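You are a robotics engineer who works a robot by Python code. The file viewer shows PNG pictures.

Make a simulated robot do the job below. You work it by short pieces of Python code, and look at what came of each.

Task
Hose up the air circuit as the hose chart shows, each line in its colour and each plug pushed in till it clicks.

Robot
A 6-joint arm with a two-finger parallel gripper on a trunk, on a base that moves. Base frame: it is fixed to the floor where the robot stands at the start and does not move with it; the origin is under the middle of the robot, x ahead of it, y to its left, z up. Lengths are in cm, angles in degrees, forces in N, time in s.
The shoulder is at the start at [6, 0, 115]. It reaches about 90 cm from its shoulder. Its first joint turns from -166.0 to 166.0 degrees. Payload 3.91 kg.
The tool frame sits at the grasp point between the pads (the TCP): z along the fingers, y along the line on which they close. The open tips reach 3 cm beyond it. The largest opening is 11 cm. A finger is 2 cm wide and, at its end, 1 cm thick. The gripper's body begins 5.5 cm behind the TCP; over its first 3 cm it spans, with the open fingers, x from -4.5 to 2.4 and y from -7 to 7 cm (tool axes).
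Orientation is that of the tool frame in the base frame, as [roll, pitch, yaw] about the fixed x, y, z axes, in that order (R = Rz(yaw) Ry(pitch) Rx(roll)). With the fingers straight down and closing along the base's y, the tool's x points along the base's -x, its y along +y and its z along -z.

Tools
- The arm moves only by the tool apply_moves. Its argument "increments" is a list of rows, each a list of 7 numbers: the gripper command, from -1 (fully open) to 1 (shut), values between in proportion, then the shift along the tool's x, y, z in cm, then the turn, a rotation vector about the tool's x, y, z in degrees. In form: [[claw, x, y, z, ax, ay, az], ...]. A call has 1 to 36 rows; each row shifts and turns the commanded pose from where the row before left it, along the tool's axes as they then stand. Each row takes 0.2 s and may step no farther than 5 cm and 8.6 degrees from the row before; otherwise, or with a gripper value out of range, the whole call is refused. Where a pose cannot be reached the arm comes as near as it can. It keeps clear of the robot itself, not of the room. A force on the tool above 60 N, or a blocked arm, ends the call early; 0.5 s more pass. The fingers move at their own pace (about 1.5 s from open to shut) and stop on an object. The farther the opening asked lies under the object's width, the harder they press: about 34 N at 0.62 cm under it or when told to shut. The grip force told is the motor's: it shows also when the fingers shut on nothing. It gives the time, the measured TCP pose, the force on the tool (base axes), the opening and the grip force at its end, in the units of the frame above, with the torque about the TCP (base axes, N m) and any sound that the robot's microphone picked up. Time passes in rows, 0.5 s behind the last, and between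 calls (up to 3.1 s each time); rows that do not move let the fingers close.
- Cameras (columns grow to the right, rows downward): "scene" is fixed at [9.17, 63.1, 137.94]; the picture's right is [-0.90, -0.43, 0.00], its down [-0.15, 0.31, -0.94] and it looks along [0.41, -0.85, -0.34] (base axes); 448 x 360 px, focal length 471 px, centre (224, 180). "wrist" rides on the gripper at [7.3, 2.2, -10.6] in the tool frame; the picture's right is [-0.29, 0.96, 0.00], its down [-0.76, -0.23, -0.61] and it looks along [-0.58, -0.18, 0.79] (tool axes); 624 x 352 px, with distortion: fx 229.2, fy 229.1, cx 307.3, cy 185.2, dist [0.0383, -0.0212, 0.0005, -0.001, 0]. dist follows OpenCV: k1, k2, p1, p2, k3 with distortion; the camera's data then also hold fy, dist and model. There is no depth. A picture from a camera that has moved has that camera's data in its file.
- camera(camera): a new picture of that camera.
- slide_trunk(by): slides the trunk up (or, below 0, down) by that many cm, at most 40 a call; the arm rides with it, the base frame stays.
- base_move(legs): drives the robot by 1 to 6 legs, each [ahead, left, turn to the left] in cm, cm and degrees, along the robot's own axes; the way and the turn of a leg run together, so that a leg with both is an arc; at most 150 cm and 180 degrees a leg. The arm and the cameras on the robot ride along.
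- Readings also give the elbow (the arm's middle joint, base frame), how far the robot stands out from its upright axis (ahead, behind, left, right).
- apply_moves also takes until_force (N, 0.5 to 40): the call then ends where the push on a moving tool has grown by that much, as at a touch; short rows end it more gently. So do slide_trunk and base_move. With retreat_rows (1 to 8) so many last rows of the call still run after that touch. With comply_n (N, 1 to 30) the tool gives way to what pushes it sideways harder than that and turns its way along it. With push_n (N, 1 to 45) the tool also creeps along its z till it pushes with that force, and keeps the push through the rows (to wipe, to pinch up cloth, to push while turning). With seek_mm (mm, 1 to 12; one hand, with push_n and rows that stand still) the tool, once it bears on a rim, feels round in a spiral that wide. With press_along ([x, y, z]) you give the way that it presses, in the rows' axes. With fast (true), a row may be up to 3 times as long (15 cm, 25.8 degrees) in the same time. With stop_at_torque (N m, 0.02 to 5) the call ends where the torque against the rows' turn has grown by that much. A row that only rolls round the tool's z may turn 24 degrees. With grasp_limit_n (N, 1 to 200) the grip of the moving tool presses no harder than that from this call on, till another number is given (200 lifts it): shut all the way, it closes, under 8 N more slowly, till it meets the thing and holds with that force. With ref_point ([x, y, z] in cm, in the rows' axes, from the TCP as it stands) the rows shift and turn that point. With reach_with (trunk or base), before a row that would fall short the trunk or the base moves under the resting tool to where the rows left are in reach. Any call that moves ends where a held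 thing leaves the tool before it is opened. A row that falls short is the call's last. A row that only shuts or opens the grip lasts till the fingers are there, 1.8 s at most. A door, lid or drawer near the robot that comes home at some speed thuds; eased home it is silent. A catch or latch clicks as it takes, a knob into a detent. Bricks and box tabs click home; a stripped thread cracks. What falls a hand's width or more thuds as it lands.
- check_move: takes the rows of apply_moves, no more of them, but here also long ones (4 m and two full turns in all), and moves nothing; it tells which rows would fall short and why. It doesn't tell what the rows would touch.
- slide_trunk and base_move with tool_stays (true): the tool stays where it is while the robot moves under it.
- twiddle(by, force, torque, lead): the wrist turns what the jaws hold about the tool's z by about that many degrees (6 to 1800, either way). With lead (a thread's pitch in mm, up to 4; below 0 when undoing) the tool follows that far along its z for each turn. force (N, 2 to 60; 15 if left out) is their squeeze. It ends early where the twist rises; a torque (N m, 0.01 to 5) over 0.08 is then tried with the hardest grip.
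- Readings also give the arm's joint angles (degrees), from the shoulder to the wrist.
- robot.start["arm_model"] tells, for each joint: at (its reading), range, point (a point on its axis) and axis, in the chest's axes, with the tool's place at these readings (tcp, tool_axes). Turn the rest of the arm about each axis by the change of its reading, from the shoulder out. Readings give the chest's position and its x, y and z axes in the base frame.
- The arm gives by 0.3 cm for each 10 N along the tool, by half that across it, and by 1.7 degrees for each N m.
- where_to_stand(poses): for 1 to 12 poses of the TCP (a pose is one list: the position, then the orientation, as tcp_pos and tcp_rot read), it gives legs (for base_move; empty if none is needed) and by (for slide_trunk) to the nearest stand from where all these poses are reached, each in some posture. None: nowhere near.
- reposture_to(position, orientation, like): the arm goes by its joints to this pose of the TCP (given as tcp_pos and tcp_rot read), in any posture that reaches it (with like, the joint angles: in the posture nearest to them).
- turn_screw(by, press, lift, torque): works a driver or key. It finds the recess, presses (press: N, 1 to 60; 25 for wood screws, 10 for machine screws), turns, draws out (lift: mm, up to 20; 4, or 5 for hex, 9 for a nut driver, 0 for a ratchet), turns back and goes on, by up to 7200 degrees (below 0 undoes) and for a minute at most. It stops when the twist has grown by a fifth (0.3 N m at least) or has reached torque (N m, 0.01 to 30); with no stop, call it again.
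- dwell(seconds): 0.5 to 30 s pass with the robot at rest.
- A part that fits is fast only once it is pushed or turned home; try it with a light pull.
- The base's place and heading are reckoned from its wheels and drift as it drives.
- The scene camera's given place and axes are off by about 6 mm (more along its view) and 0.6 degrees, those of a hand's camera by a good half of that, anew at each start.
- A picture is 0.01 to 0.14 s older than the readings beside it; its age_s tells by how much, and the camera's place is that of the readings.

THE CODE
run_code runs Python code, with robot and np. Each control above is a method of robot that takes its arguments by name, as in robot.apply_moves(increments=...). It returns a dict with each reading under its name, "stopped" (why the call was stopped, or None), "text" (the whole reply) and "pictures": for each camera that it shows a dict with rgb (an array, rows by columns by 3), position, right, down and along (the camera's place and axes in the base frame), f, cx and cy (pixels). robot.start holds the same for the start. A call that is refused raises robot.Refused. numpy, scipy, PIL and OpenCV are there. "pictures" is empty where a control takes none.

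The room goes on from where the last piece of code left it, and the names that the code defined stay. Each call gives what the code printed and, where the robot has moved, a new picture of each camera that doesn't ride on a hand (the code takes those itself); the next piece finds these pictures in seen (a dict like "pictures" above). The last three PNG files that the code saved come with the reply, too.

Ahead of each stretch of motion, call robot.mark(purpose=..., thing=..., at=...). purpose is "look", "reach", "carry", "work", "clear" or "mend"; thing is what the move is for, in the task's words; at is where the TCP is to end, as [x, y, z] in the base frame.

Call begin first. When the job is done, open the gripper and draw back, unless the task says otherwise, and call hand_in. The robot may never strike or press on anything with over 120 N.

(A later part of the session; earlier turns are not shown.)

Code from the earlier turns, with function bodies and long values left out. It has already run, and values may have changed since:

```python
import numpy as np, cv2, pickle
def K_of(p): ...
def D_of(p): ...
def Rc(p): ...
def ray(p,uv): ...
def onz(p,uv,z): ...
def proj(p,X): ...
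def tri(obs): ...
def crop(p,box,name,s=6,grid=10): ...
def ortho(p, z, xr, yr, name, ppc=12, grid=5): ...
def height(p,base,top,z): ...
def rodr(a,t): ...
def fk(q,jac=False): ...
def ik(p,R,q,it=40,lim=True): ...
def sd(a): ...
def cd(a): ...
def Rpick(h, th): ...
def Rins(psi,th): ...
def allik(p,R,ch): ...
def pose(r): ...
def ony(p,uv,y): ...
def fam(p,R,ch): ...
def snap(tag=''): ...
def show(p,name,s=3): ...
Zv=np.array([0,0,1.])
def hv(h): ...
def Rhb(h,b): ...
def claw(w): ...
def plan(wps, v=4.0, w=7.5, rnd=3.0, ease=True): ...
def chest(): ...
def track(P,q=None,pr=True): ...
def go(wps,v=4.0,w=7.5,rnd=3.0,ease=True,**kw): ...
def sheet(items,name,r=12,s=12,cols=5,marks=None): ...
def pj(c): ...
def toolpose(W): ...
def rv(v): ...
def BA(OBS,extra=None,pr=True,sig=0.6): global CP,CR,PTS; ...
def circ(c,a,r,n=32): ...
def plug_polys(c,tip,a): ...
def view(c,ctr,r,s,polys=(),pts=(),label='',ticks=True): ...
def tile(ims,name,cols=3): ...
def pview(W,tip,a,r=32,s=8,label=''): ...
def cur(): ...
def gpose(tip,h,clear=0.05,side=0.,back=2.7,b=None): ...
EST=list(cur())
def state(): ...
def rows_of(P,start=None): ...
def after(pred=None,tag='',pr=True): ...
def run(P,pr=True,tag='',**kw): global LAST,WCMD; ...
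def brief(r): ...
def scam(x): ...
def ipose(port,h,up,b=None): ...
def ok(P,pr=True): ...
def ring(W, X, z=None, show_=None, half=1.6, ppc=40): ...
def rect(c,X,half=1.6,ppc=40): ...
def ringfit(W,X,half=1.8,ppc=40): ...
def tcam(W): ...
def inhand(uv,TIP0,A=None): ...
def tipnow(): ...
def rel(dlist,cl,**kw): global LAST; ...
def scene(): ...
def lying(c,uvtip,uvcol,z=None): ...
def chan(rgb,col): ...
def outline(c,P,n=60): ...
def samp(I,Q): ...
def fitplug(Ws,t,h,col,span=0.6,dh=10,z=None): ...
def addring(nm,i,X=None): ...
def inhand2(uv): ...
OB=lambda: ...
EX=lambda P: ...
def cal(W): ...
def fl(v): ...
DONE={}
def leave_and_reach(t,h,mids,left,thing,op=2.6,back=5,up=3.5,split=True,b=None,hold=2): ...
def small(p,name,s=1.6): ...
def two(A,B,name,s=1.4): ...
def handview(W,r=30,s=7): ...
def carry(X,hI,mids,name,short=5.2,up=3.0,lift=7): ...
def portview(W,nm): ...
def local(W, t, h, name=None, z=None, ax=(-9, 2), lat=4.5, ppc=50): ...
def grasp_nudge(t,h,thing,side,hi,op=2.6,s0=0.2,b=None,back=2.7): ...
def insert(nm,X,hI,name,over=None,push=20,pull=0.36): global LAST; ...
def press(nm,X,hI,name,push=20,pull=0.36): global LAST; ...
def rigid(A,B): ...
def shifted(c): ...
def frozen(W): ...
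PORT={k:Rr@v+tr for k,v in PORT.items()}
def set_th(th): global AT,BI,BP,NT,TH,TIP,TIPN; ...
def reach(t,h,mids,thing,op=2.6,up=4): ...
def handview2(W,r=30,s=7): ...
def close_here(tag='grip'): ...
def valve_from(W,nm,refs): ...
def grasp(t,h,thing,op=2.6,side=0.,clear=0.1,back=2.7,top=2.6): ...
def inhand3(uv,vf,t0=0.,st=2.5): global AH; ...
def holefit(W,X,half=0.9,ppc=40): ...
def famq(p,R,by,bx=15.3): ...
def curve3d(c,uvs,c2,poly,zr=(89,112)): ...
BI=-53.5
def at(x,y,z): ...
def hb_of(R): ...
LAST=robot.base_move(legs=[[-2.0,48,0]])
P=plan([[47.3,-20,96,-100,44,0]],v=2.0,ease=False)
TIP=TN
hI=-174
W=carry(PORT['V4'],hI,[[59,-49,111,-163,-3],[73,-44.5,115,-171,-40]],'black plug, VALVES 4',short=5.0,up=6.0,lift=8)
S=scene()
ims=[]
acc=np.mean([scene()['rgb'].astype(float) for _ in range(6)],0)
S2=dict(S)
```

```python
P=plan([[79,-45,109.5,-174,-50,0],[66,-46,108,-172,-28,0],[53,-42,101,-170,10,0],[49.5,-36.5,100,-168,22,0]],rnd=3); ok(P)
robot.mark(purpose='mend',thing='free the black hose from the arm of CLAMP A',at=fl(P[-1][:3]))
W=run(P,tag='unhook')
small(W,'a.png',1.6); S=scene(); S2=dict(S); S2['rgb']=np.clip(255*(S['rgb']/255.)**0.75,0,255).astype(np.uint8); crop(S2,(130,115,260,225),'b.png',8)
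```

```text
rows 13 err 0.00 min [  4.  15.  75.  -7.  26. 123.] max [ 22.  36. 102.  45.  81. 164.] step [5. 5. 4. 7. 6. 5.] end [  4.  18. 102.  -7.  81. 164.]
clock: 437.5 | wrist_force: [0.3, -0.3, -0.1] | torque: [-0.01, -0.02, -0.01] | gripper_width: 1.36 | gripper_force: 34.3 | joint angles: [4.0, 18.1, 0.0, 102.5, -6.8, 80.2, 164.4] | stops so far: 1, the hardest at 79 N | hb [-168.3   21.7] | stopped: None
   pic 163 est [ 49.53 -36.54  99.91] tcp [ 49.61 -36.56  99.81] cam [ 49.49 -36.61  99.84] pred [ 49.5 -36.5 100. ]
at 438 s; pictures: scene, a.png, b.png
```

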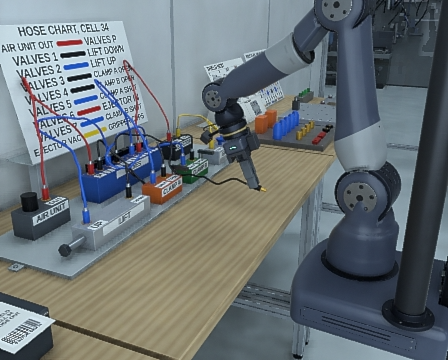

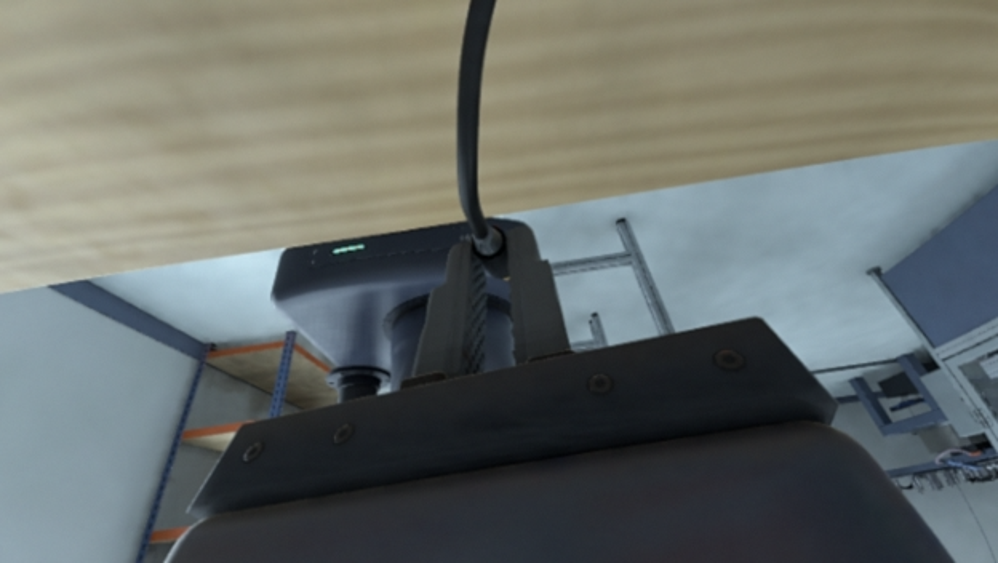

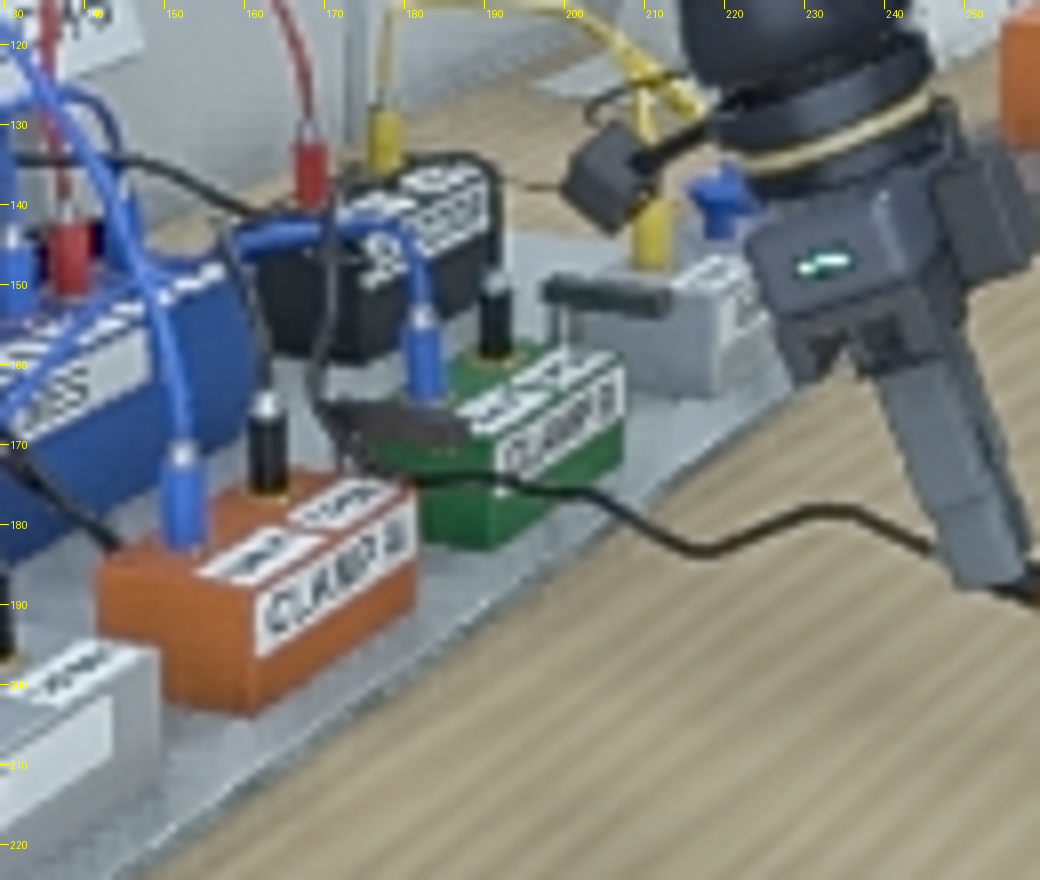

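```python
print([np.round(onz(S,np.array(u,float)+[1.5,.5],93.8),1) for u in [(174,171),(181,174),(190,174)]])
P=plan([[49.5,-34,107,-168,14,0],[52,-33.5,116,-168,0,0]],rnd=3); ok(P)
robot.mark(purpose='mend',thing='free the black hose from the arm of CLAMP A',at=fl(P[-1][:3]))
W=run(P,tag='unhook lift')
small(W,'a.png',1.6); S=scene(); S2=dict(S); S2['rgb']=np.clip(255*(S['rgb']/255.)**0.75,0,255).astype(np.uint8); crop(S2,(130,95,260,205),'b.png',8)
```

```text
[array([ 76. , -44. ,  93.8]), array([ 72.9, -42.7,  93.8]), array([ 70.7, -43.8,  93.8])]
rows 6 err 0.00 min [  2.   0.  90.  -7.  80. 163.] max [  4.  18. 102.  -0.  90. 165.] step [1. 5. 4. 1. 3. 1.] end [  2.   0.  90.  -0.  90. 163.]
clock: 439.8 | wrist_force: [-0.4, 0.4, -1.2] | torque: [0.02, 0.0, -0.02] | gripper_width: 1.36 | gripper_force: 33.7 | joint angles: [2.5, 0.6, 0.0, 89.0, 0.3, 90.7, 163.1] | stops so far: 1, the hardest at 79 N | hb [-167.8    0.1] | stopped: None
   pic 164 est [ 52.07 -33.51 116.08] tcp [ 52.2  -33.61 116.11] cam [ 52.08 -33.45 116.19] pred [ 52.  -33.5 116. ]
at 440 s; pictures: scene, a.png, b.png
```

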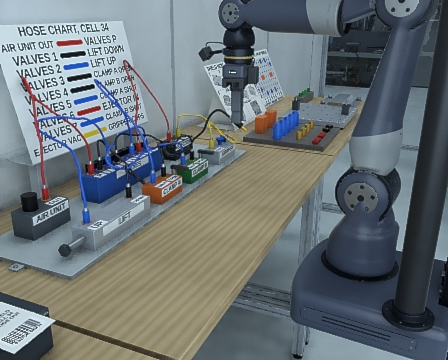

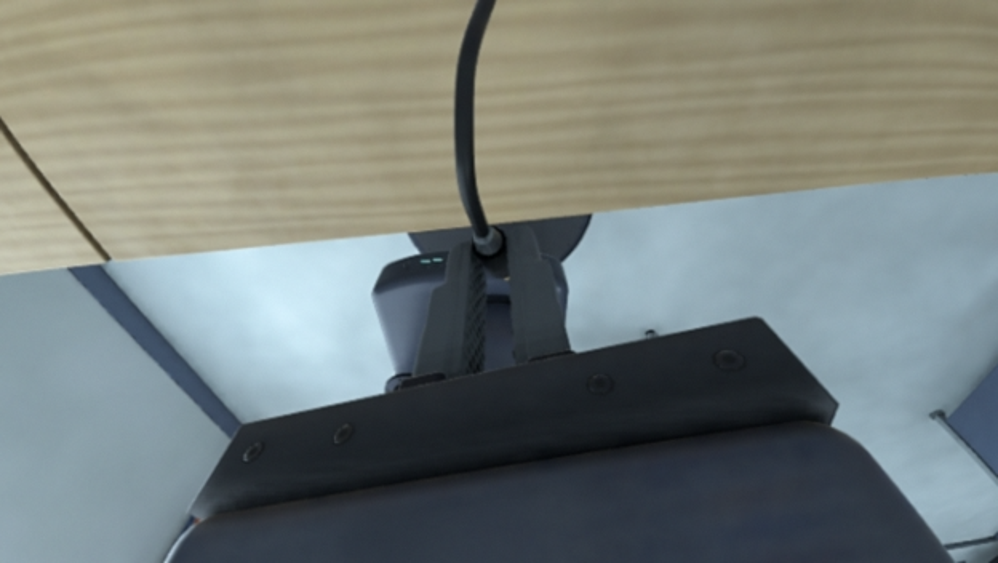

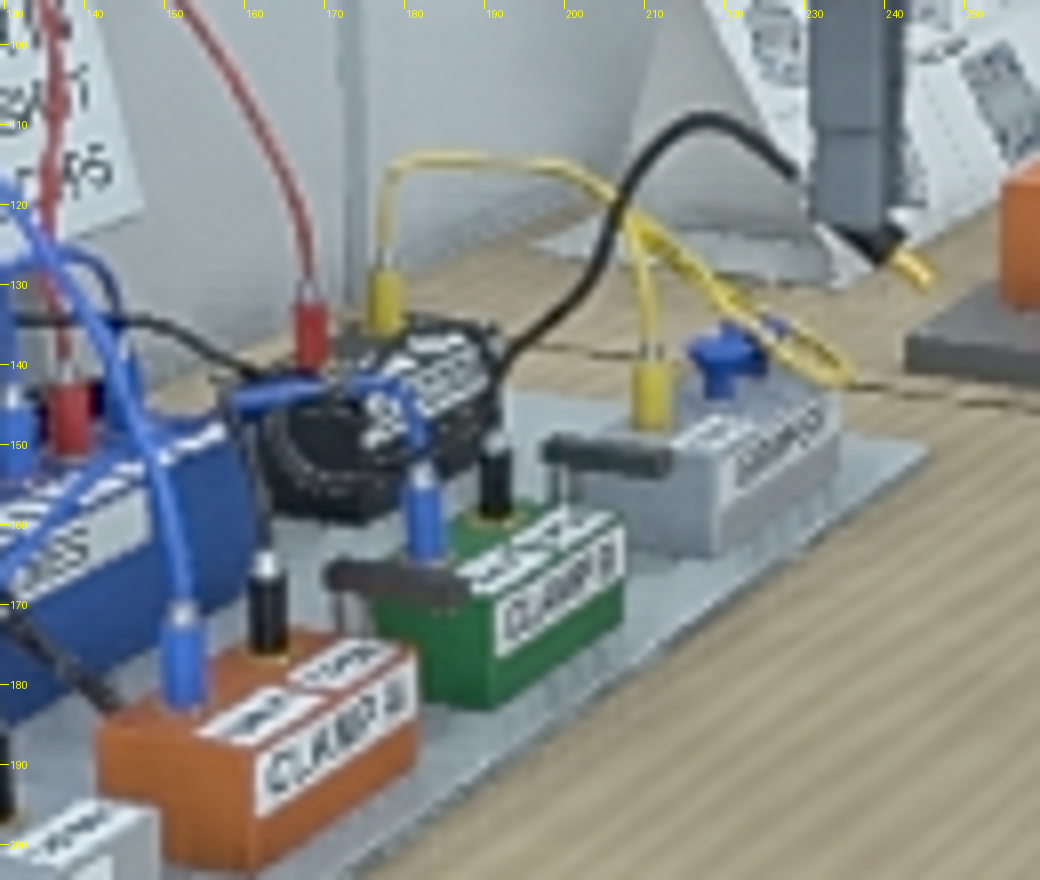

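```python
PORT['V4']=np.array([92.24,-43.29,95.99])
H=ipose(PORT['V4'],hI,5.5)+5.0*hv(hI)
P=plan([[60,-38,124,-170,-20,0],[75,-44,123,-173,-45,0],[*H,hI,BI,0]],rnd=4); ok(P)
robot.mark(purpose='carry',thing='black plug, VALVES 4',at=fl(ipose(PORT['V4'],hI,0)))
W=run(P,tag='pre port')
small(W,'a.png',2); S=scene(); S2=dict(S); S2['rgb']=np.clip(255*(S['rgb']/255.)**0.75,0,255).astype(np.uint8); crop(S2,(90,85,220,195),'b.png',8)
ims=[]
for nm in ('V3','V5','V6'):
    Q,im=portview(W,nm); ims.append(im)
Wg=dict(W); Wg['rgb']=np.clip(255*(W['rgb']/255.)**0.6,0,255).astype(np.uint8)
tile(ims+[handview(Wg)],'c.png',4)
```

```text
rows 13 err 0.00 min [  2.   1.  71.   0.  26. 123.] max [ 18.  37.  89.  45.  91. 163.] step [3. 4. 5. 6. 7. 6.] end [ 15.  37.  74.  45.  26. 123.]
clock: 443.6 | wrist_force: [0.9, 0.0, 1.0] | torque: [0.02, -0.03, -0.03] | gripper_width: 1.33 | gripper_force: 34.0 | joint angles: [14.8, 37.1, 0.0, 74.2, 44.7, 25.9, 123.4] | stops so far: 1, the hardest at 79 N | hb [-173.8  -51.9] | stopped: None
   pic 165 est [ 85.07 -44.03 106.15] tcp [ 85.09 -44.03 106.31] cam [ 85.2  -43.96 106.14] pred [ 85.   -44.06 106.08]
V3 ring [ 92.03 -39.44  95.99] vs [ 92.27 -39.33  95.99] r0 0.700 score 0.9
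V5 ring [ 92.3  -47.3   95.99] vs [ 92.48 -46.98  95.99] r0 0.975 score 4.4
V6 ring [ 92.36 -51.37  95.99] vs [ 92.62 -50.81  95.99] r0 0.700 score 2.2
at 444 s; pictures: scene, a.png, b.png, c.png
```

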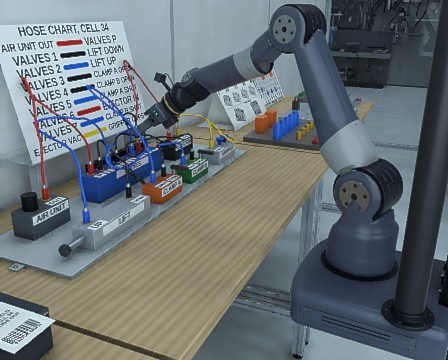

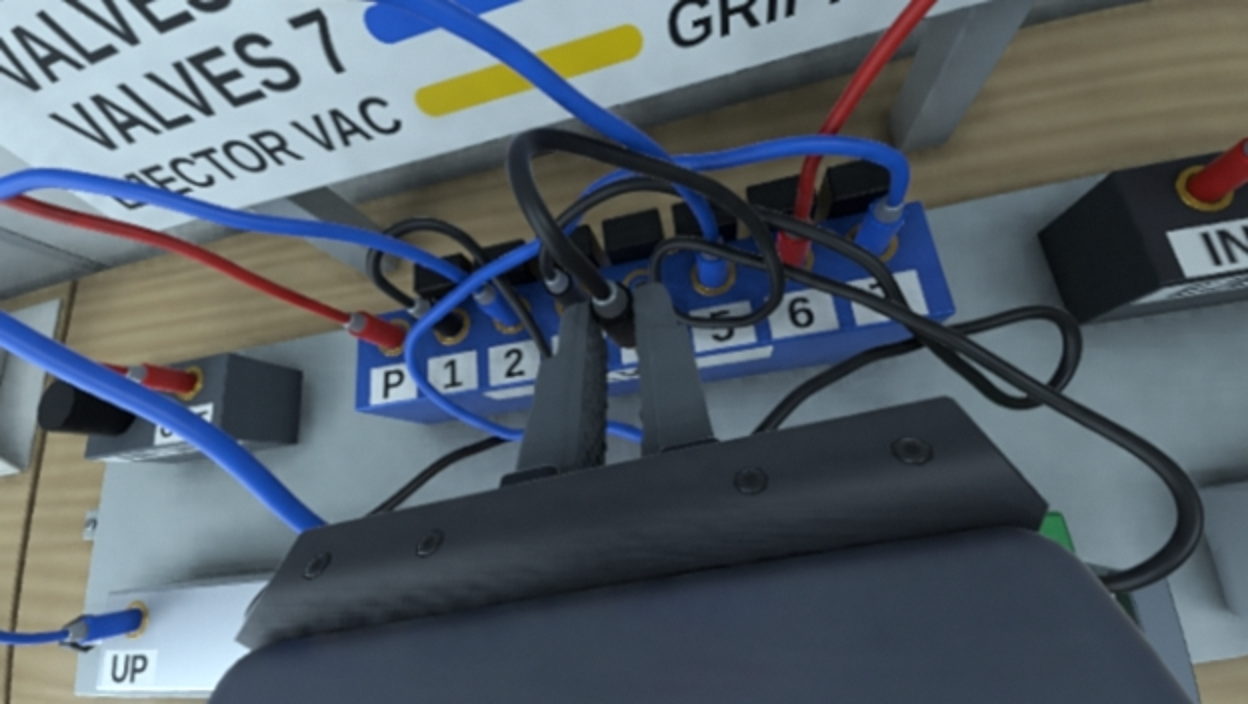

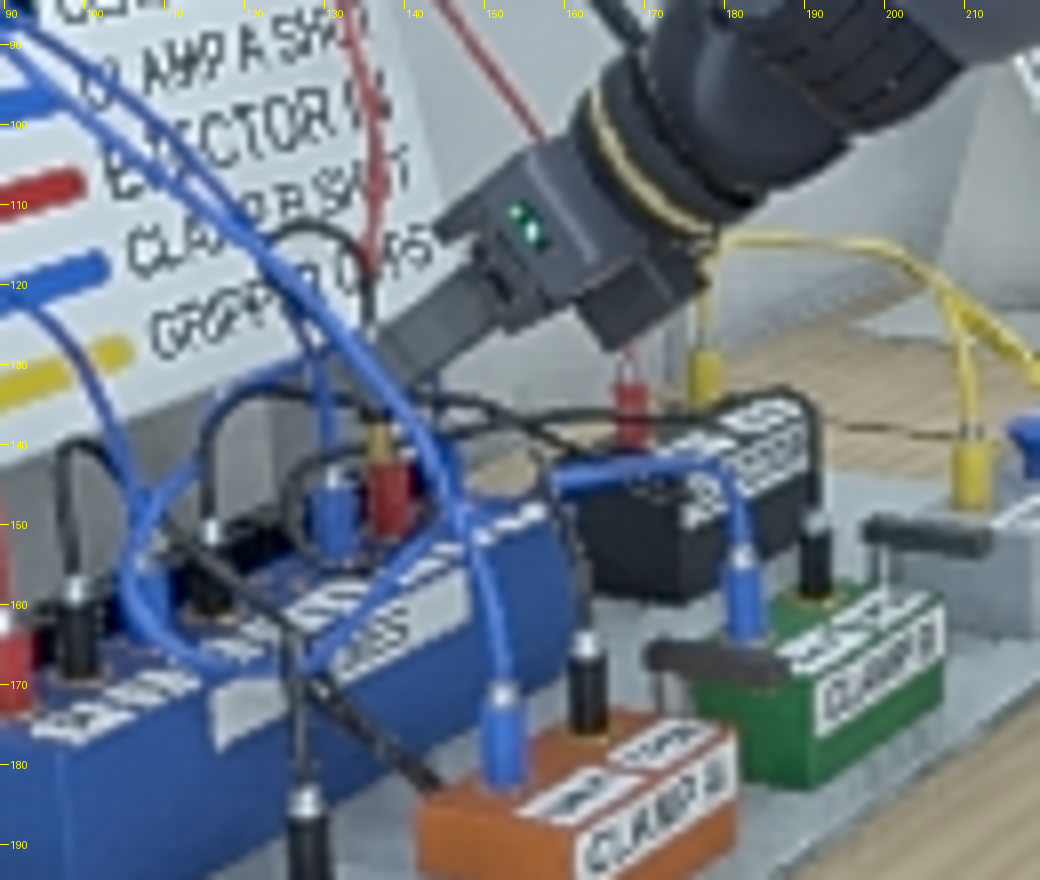

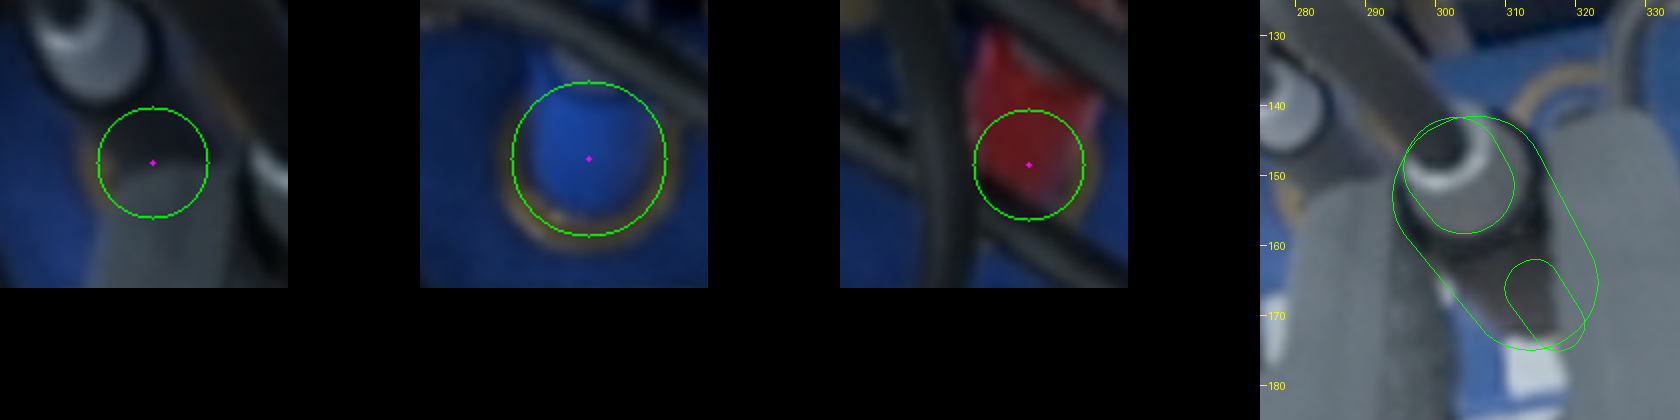

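```python
c_=cal(W)
polyA=np.array([(131,155.5),(128,153.5),(125.5,149),(126,144.5),(129,141.5),(134,140.5),(146,138.5),(160,136.3),(175,137),(186,133.5)])+[1.5,.5]
print(np.round(curve3d(c_,np.array([(345,160),(327,138),(332,124),(345,121),(365,125),(400,137),(450,158),(520,195)],float),S,polyA),1))
polyB=np.array([(135.5,120),(133,115),(128,112.3),(123,114),(124,120),(127,126),(130,132),(135,143),(136,152),(132,156),(128,153.5)])+[1.5,.5]
print(np.round(curve3d(c_,np.array([(262,95),(268,70),(300,74),(350,90),(378,112),(389,138),(380,157),(360,162)],float),S,polyB),1))
crop(Wg,(270,90,420,190),'a.png',8); crop(S2,(105,105,165,170),'b.png',14)
```

```text
[[ 88.1 -46.  101.1   0.1]
 [ 90.5 -44.7 100.6   0. ]
 [ 93.2 -45.1  98.    0. ]
 [ 92.2 -46.4  99.9   0.1]
 [ 91.4 -48.1  99.9   0. ]
 [ 89.7 -50.6 100.    0.1]
 [ 87.3 -53.8 100.2   0.1]
 [ 84.  -57.8  99.5   0.2]]
[[ 89.2 -42.6 109.4   0.1]
 [ 91.  -42.8 109.    0.1]
 [ 90.4 -44.5 108.8   0. ]
 [ 90.5 -47.  106.5   0. ]
 [ 95.6 -50.1  94.3   0.1]
 [ 91.9 -50.6  95.2   4.6]
 [ 89.8 -49.4  95.6   7.9]
 [ 89.4 -47.3  96.4   5.1]]
at 444 s; pictures: a.png, b.png
```

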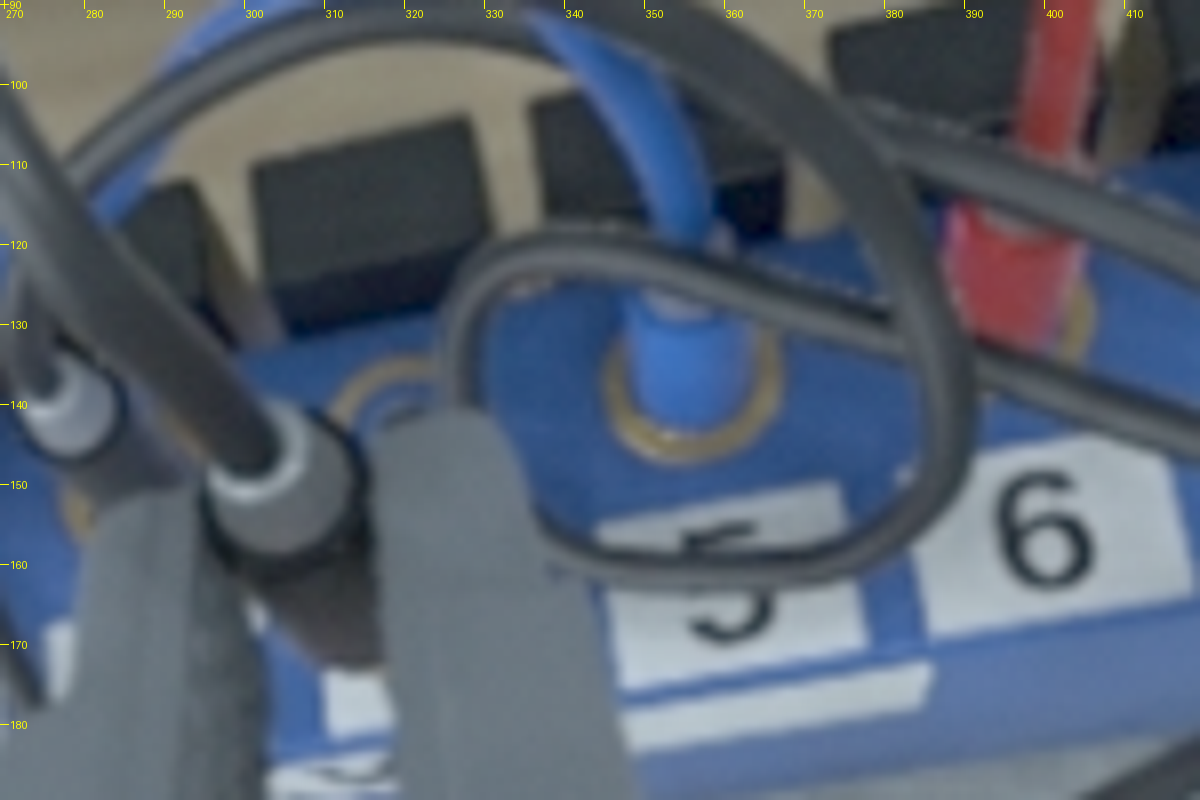

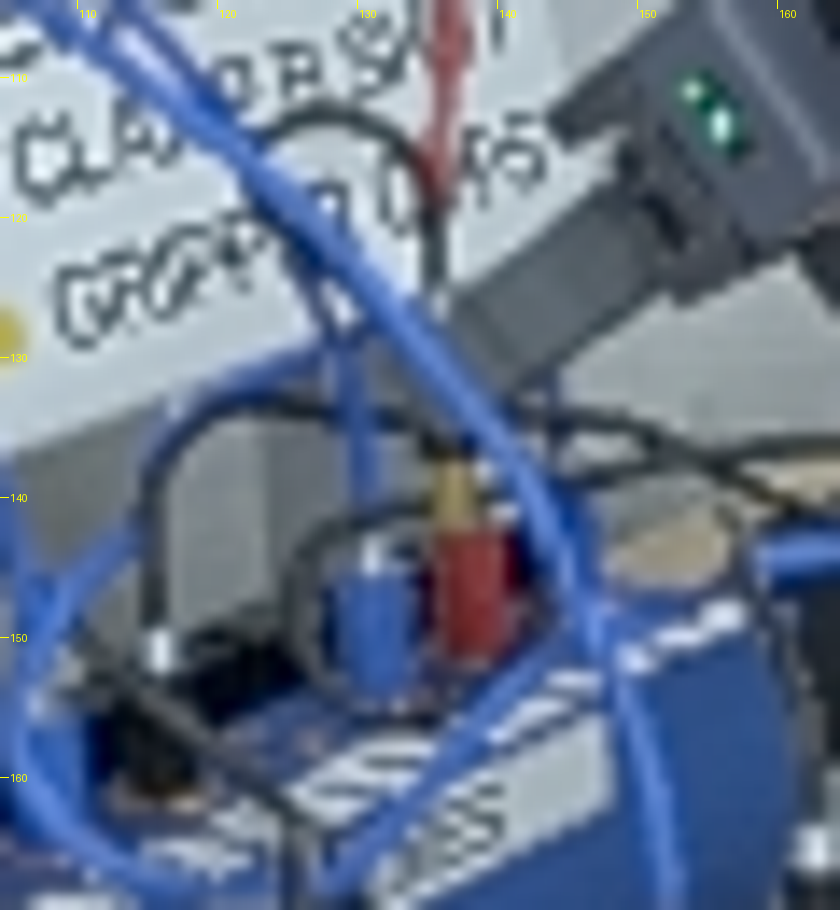

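```python
TN=inhand3(np.array([304.6,151.0]),173.4); print(TIP,TN); TIP=TN
X=np.array([92.2,-43.38,95.99])
robot.mark(purpose='carry',thing='black plug, VALVES 4',at=fl(ipose(X,hI,0.45)))
W=go([[*ipose(X+[-2.6,.5,0],hI,2.3),hI,BI,0],[*ipose(X+[-.5,.3,0],hI,1.0),hI,BI,0],[*ipose(X,hI,0.45),hI,BI,0]],v=2.2,rnd=0.7,pr=False)
e=tipnow()-X; print('over',e,LAST['wrist_force'])
small(W,'a.png',2)
print(valve_from(W,'V4',['V3','V5','V6']))
Wg=dict(W); Wg['rgb']=np.clip(255*(W['rgb']/255.)**0.6,0,255).astype(np.uint8); c_=cal(Wg)
view(c_,(312,160),50,9,[proj(c_,circ(X,Zv,0.95,40))]).save('b.png')
S=scene(); S2=dict(S); S2['rgb']=np.clip(255*(S['rgb']/255.)**0.75,0,255).astype(np.uint8); crop(S2,(100,110,165,175),'c.png',13)
```

```text
inhand axial,perp,y,tilt [-0.1  -0.06  0.01 -1.88]
[-2.22 -0.01  4.62] [-2.03  0.    4.69]
over [ 0.02 -0.03  0.41] [-0.8, 0.4, 0.8]
V3 [-0.36 -0.01  0.  ] 0.7 1.6
V5 [-0.24 -0.19  0.  ] 0.975 6.6
V6 [-0.26 -0.19  0.  ] 0.975 5.0
[ 91.95 -43.42  95.99]
at 447 s; pictures: scene, a.png, b.png, c.png
```

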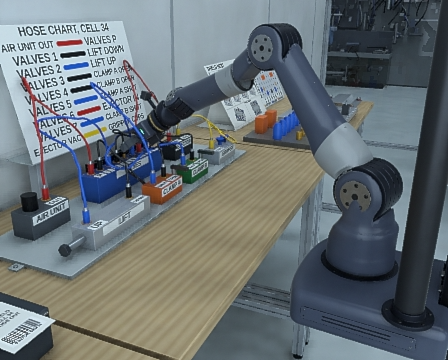

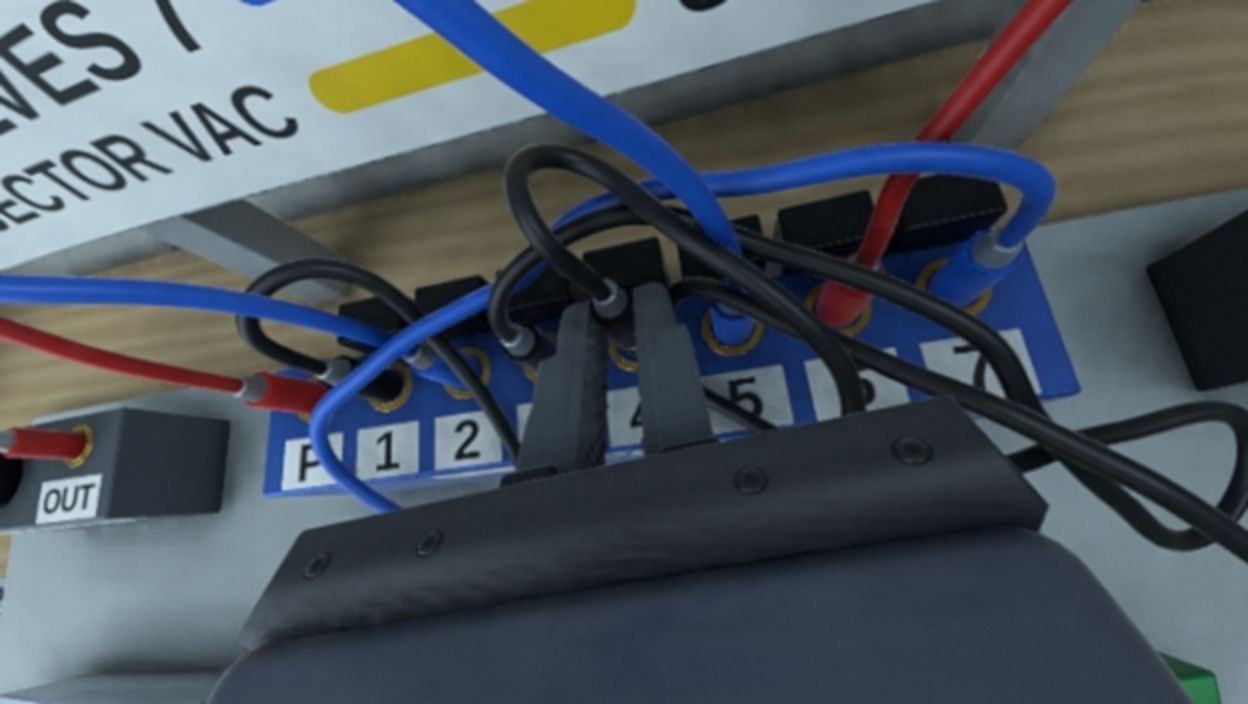

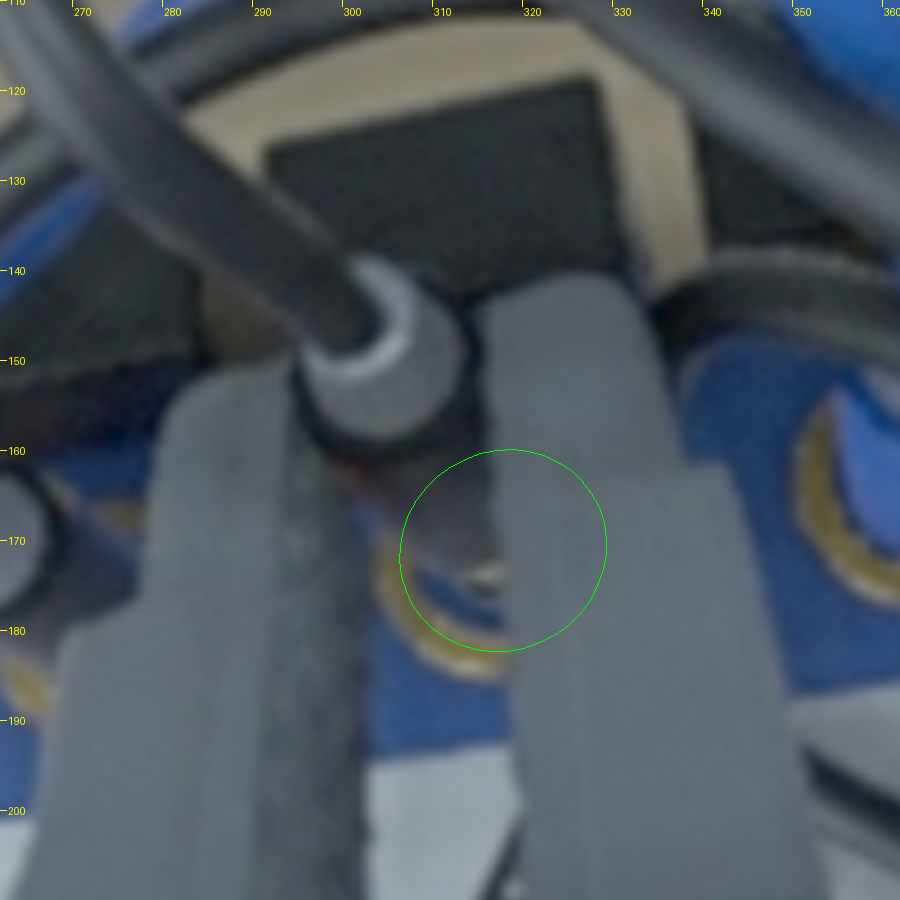

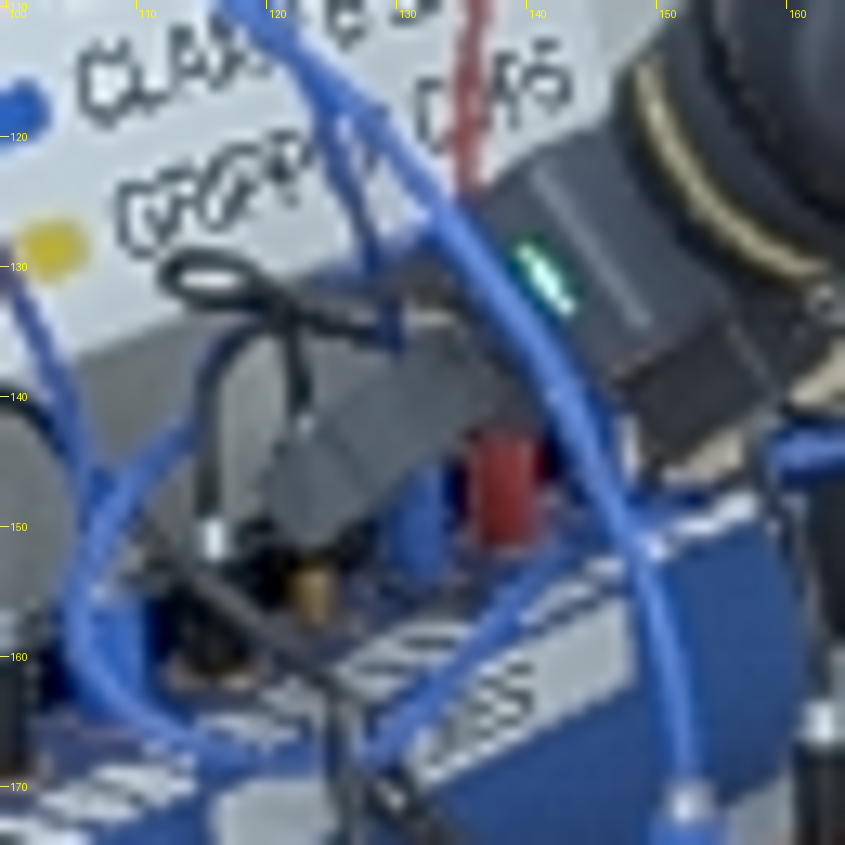

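```python
X=np.array([92.12,-43.36,95.99])
W=press('V4',X,hI,'black plug, VALVES 4')
small(W,'a.png',2)
S=scene(); S2=dict(S); S2['rgb']=np.clip(255*(S['rgb']/255.)**0.75,0,255).astype(np.uint8); crop(S2,(100,110,165,175),'c.png',13)
```

```text
6.5 s ['wrist_force: [-1.3, -1.3, 3.3]', 'gripper_width: 1.33', 'the tool went since the first touch: [-0.14, -0.08, -1.13]', 'heard: snap', 'stopped in row 10: it sank and bears again, or is held from two sides; the commanded pose is now the measured one'] [-172.4  -55. ] tip [ 0.14 -0.08 -1.1 ]
PULL [-2.68, 0.62, -1.24] tip [ 0.17 -0.01 -1.1 ] []
at 453 s; pictures: scene, a.png, c.png
```

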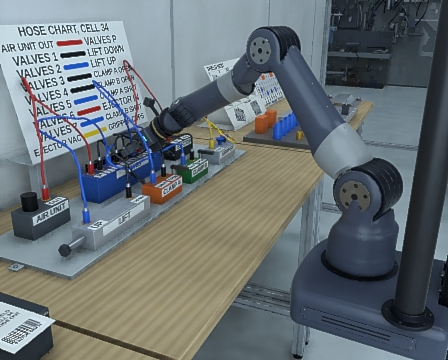

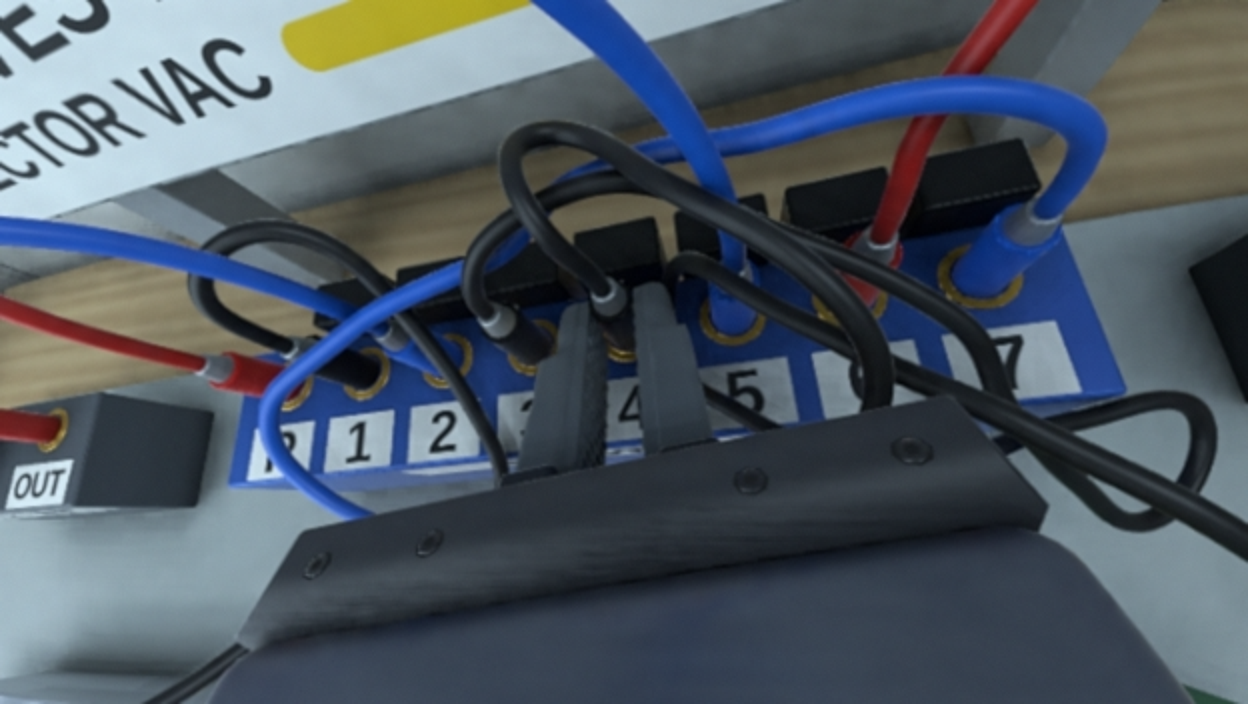

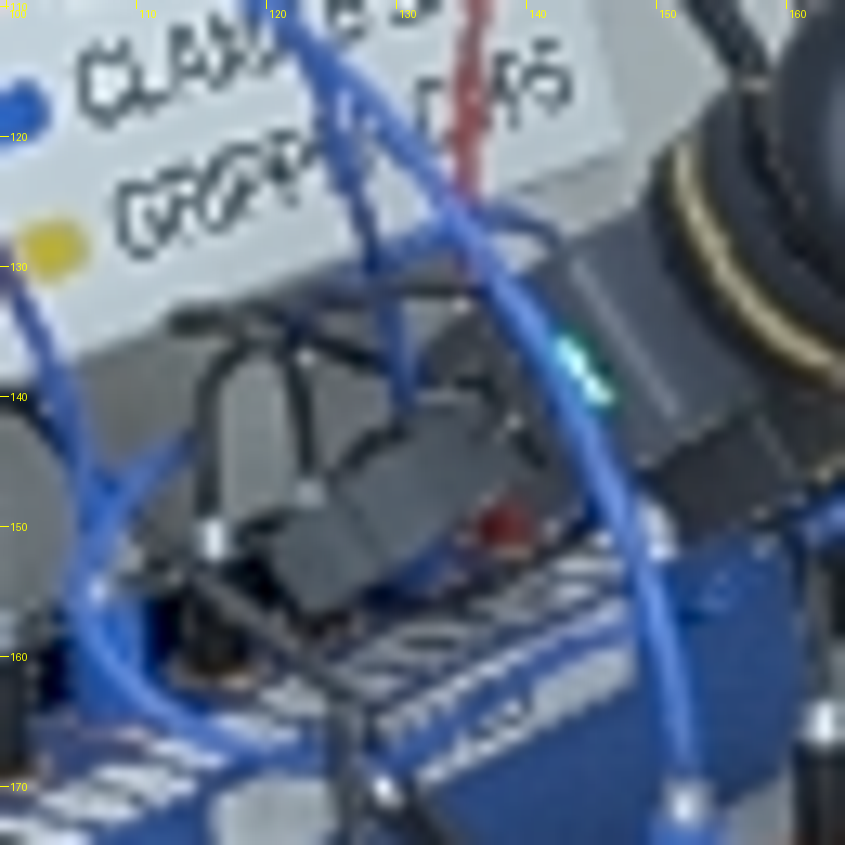

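```python
robot.mark(purpose='work',thing='light pull on black plug, VALVES 4',at=fl(EST[0]+[0,0,.1]))
LAST=robot.apply_moves(increments=[[1]+fl(EST[1].T@Zv*.27)+[0,0,0]]+[[1,0,0,0,0,0,0]]*2)
W=after(None,'pulled V4 more',pr=False); print('PULL',LAST.get('mean force'),'tip',tipnow()-X,[l for l in LAST['text'].split('\n') if 'heard' in l], state())
```

```text
PULL [-2.13, 1.61, -6.67] tip [ 0.14 -0.19 -1.1 ] [] [  89.66  -43.91   99.27 -172.31  -54.36    0.  ]
at 453 s; pictures: scene
```

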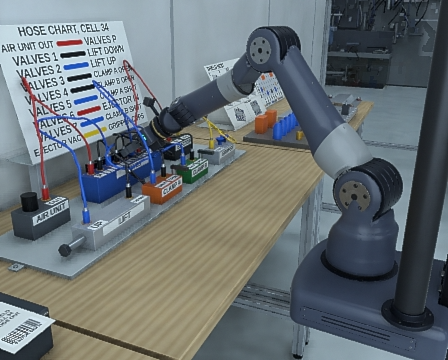

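```python
s0=state(); zt=EST[1][:,2]
P=np.r_[[[*(s0[:3]-[0,0,.1]),s0[3],s0[4],2.4]]*2,plan([[*(s0[:3]-6*zt+[0,0,.5]),s0[3],s0[4],2.4],[76,-45,111,-172,-52,3.5],[67,-45,118,-170,-50,7]],rnd=2.5)]
P[:6,5]=2.4
ok(P); robot.mark(purpose='clear',thing='black plug, VALVES 4',at=fl(P[-1][:3]))
W=run(P,tag='final')
Wg=dict(W); Wg['rgb']=np.clip(255*(W['rgb']/255.)**0.8,0,255).astype(np.uint8)
small(Wg,'a.png',2.6)
S=scene(); S2=dict(S); S2['rgb']=np.clip(255*(S['rgb']/255.)**0.8,0,255).astype(np.uint8); crop(S2,(0,15,260,270),'b.png',5)
```

```text
rows 11 err 0.00 min [ 14.   7.  68.  42.  22. 105.] max [ 27.  49.  92.  62.  46. 121.] step [2. 5. 5. 4. 5. 4.] end [ 27.   7.  92.  42.  46. 121.]
clock: 457.0 | wrist_force: [0.2, -0.1, 0.3] | torque: [0.0, -0.03, -0.04] | gripper_width: 6.97 | gripper_force: 0.1 | joint angles: [26.6, 6.8, 0.0, 92.2, 42.4, 45.9, 120.6] | stops so far: 1, the hardest at 79 N | hb [-170.2  -50.7] | stopped: None
   pic 170 est [ 66.93 -44.88 118.14] tcp [ 66.86 -44.71 118.34] cam [ 66.87 -44.81 118.24] pred [ 67. -45. 118.]
at 457 s; pictures: scene, a.png, b.png
```

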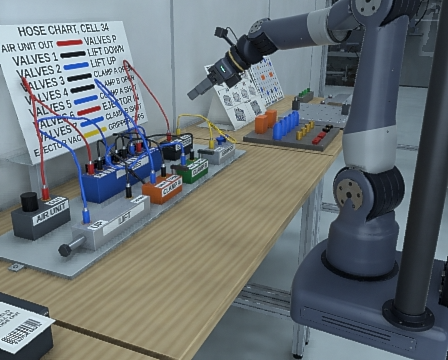

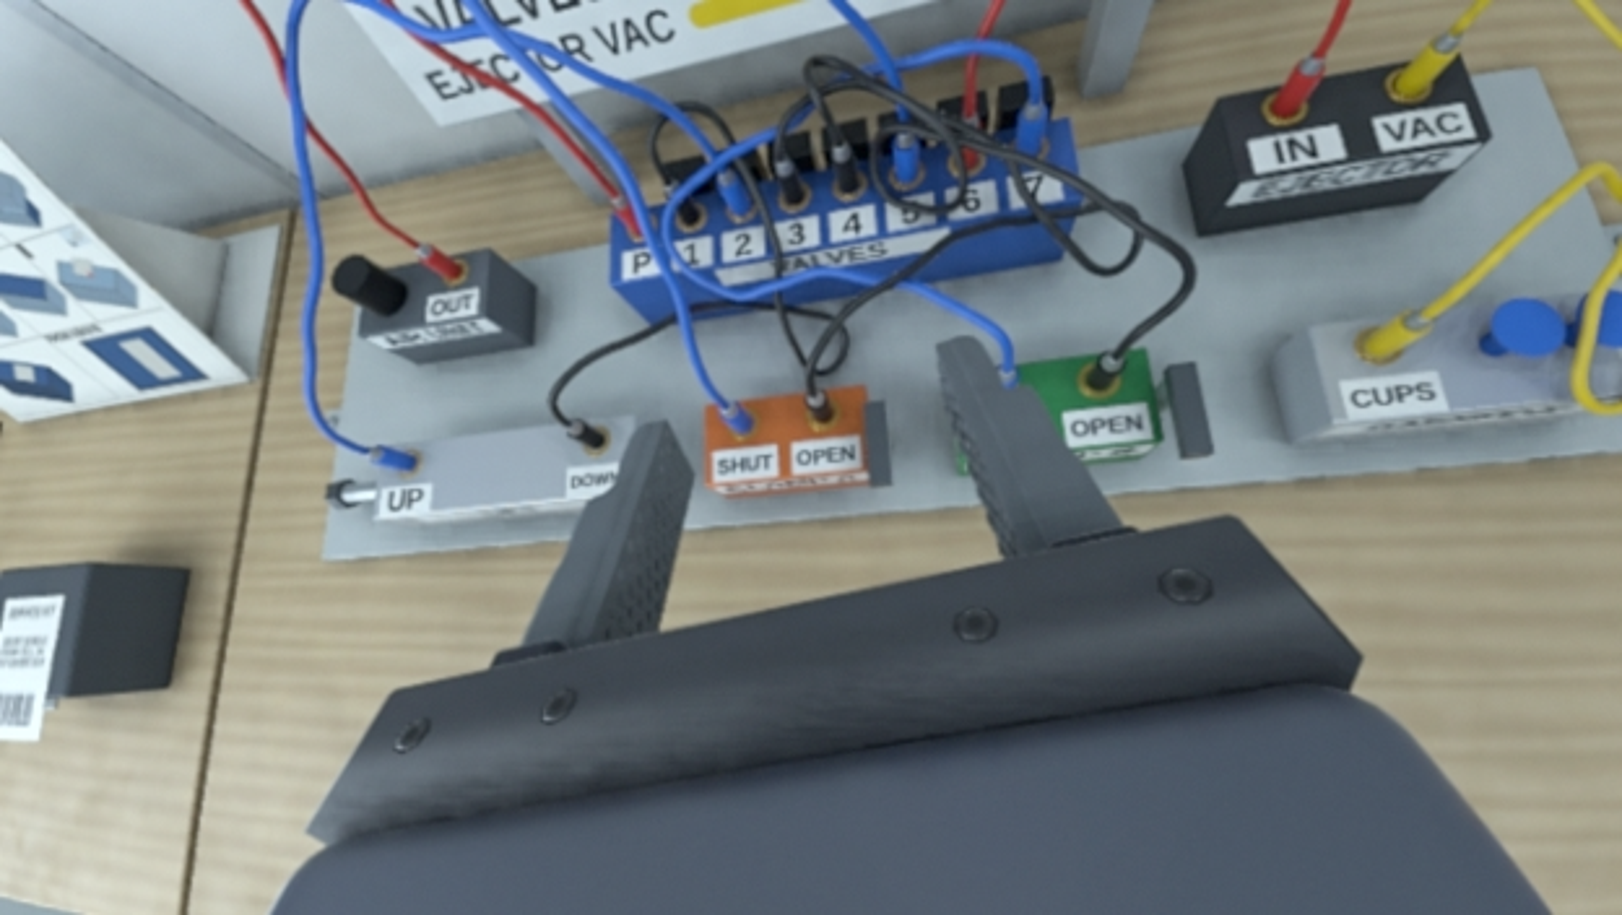

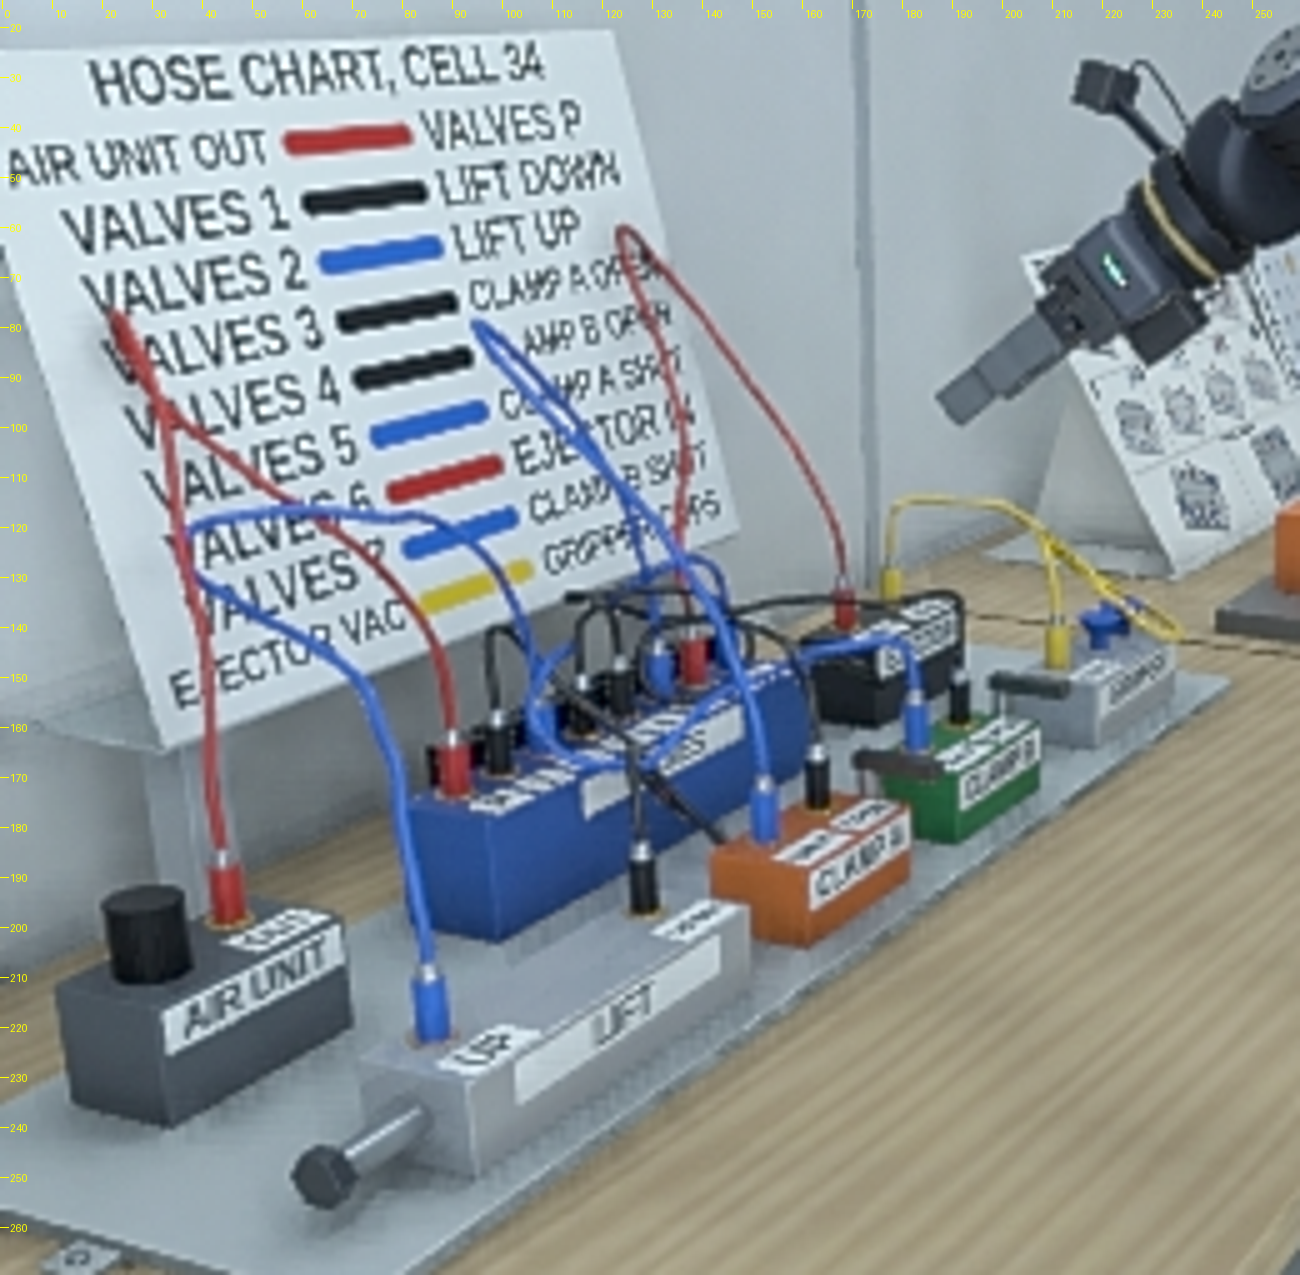

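```python
acc=np.mean([scene()['rgb'].astype(float) for _ in range(4)],0)
S2=dict(S); S2['rgb']=np.clip(255*(acc/255)**0.7,0,255).astype(np.uint8)
PORT['V4']=PORT['V4o']
ims=[]
for k in ('AIR','P','V1','V2','V3','V4','V5','V6','V7','IN','VAC','UP','DOWN','ASHUT','AOPEN','BSHUT','BOPEN','CUPS'):
    p=PORT[k]; polys=[proj(S,circ(p+[0,0,z_],Zv,.7,24))-[1.3,.4] for z_ in (0,2.8)]
    ims.append(view(S2,np.ravel(proj(S,p+[0,0,1.7]))-[1.3,.4],13,9,polys,label=k,ticks=False))
tile(ims,'a.png',6)
s0_=robot.start['pictures']['scene']; two(s0_,dict(rgb=acc.astype(np.uint8)),'b.png',2)
print(sorted(DONE.keys()),len(DONE)); print(LAST['text'])
```

```text
['AOPEN', 'ASHUT', 'BOPEN', 'BSHUT', 'CUPS', 'DOWN', 'IN', 'P', 'UP', 'V1', 'V2', 'V3', 'V4', 'V5', 'V6', 'V7', 'VAC'] 17
clock: 457.0
tcp_pos: [66.86, -44.71, 118.34]
tcp_rot: [179.7, -50.7, 10.0]
wrist_force: [0.2, -0.1, 0.3]
torque: [0.0, -0.03, -0.04]
gripper_width: 6.97
gripper_force: 0.1
joint angles: [26.6, 6.8, 0.0, 92.2, 42.4, 45.9, 120.6]
elbow: [22.36, -31.65, 139.85]
joints allow a turn about the tool's z of: [50.0, -290.0]
trunk travel left (down, up): [-47.0, 12.0]
robot x, y, heading: [15.22, -30.6, -2.5]
stands out: [55.8, 29.6, 29.6, 29.6]
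chest position: [15.33, -30.68, 103.0]
chest axes: [[0.9992, -0.0394, -0.0003], [0.0394, 0.9992, -0.0002], [0.0003, 0.0002, 1.0]]
stops so far: 1, the hardest at 79 N
at 457 s; pictures: a.png, b.png
```

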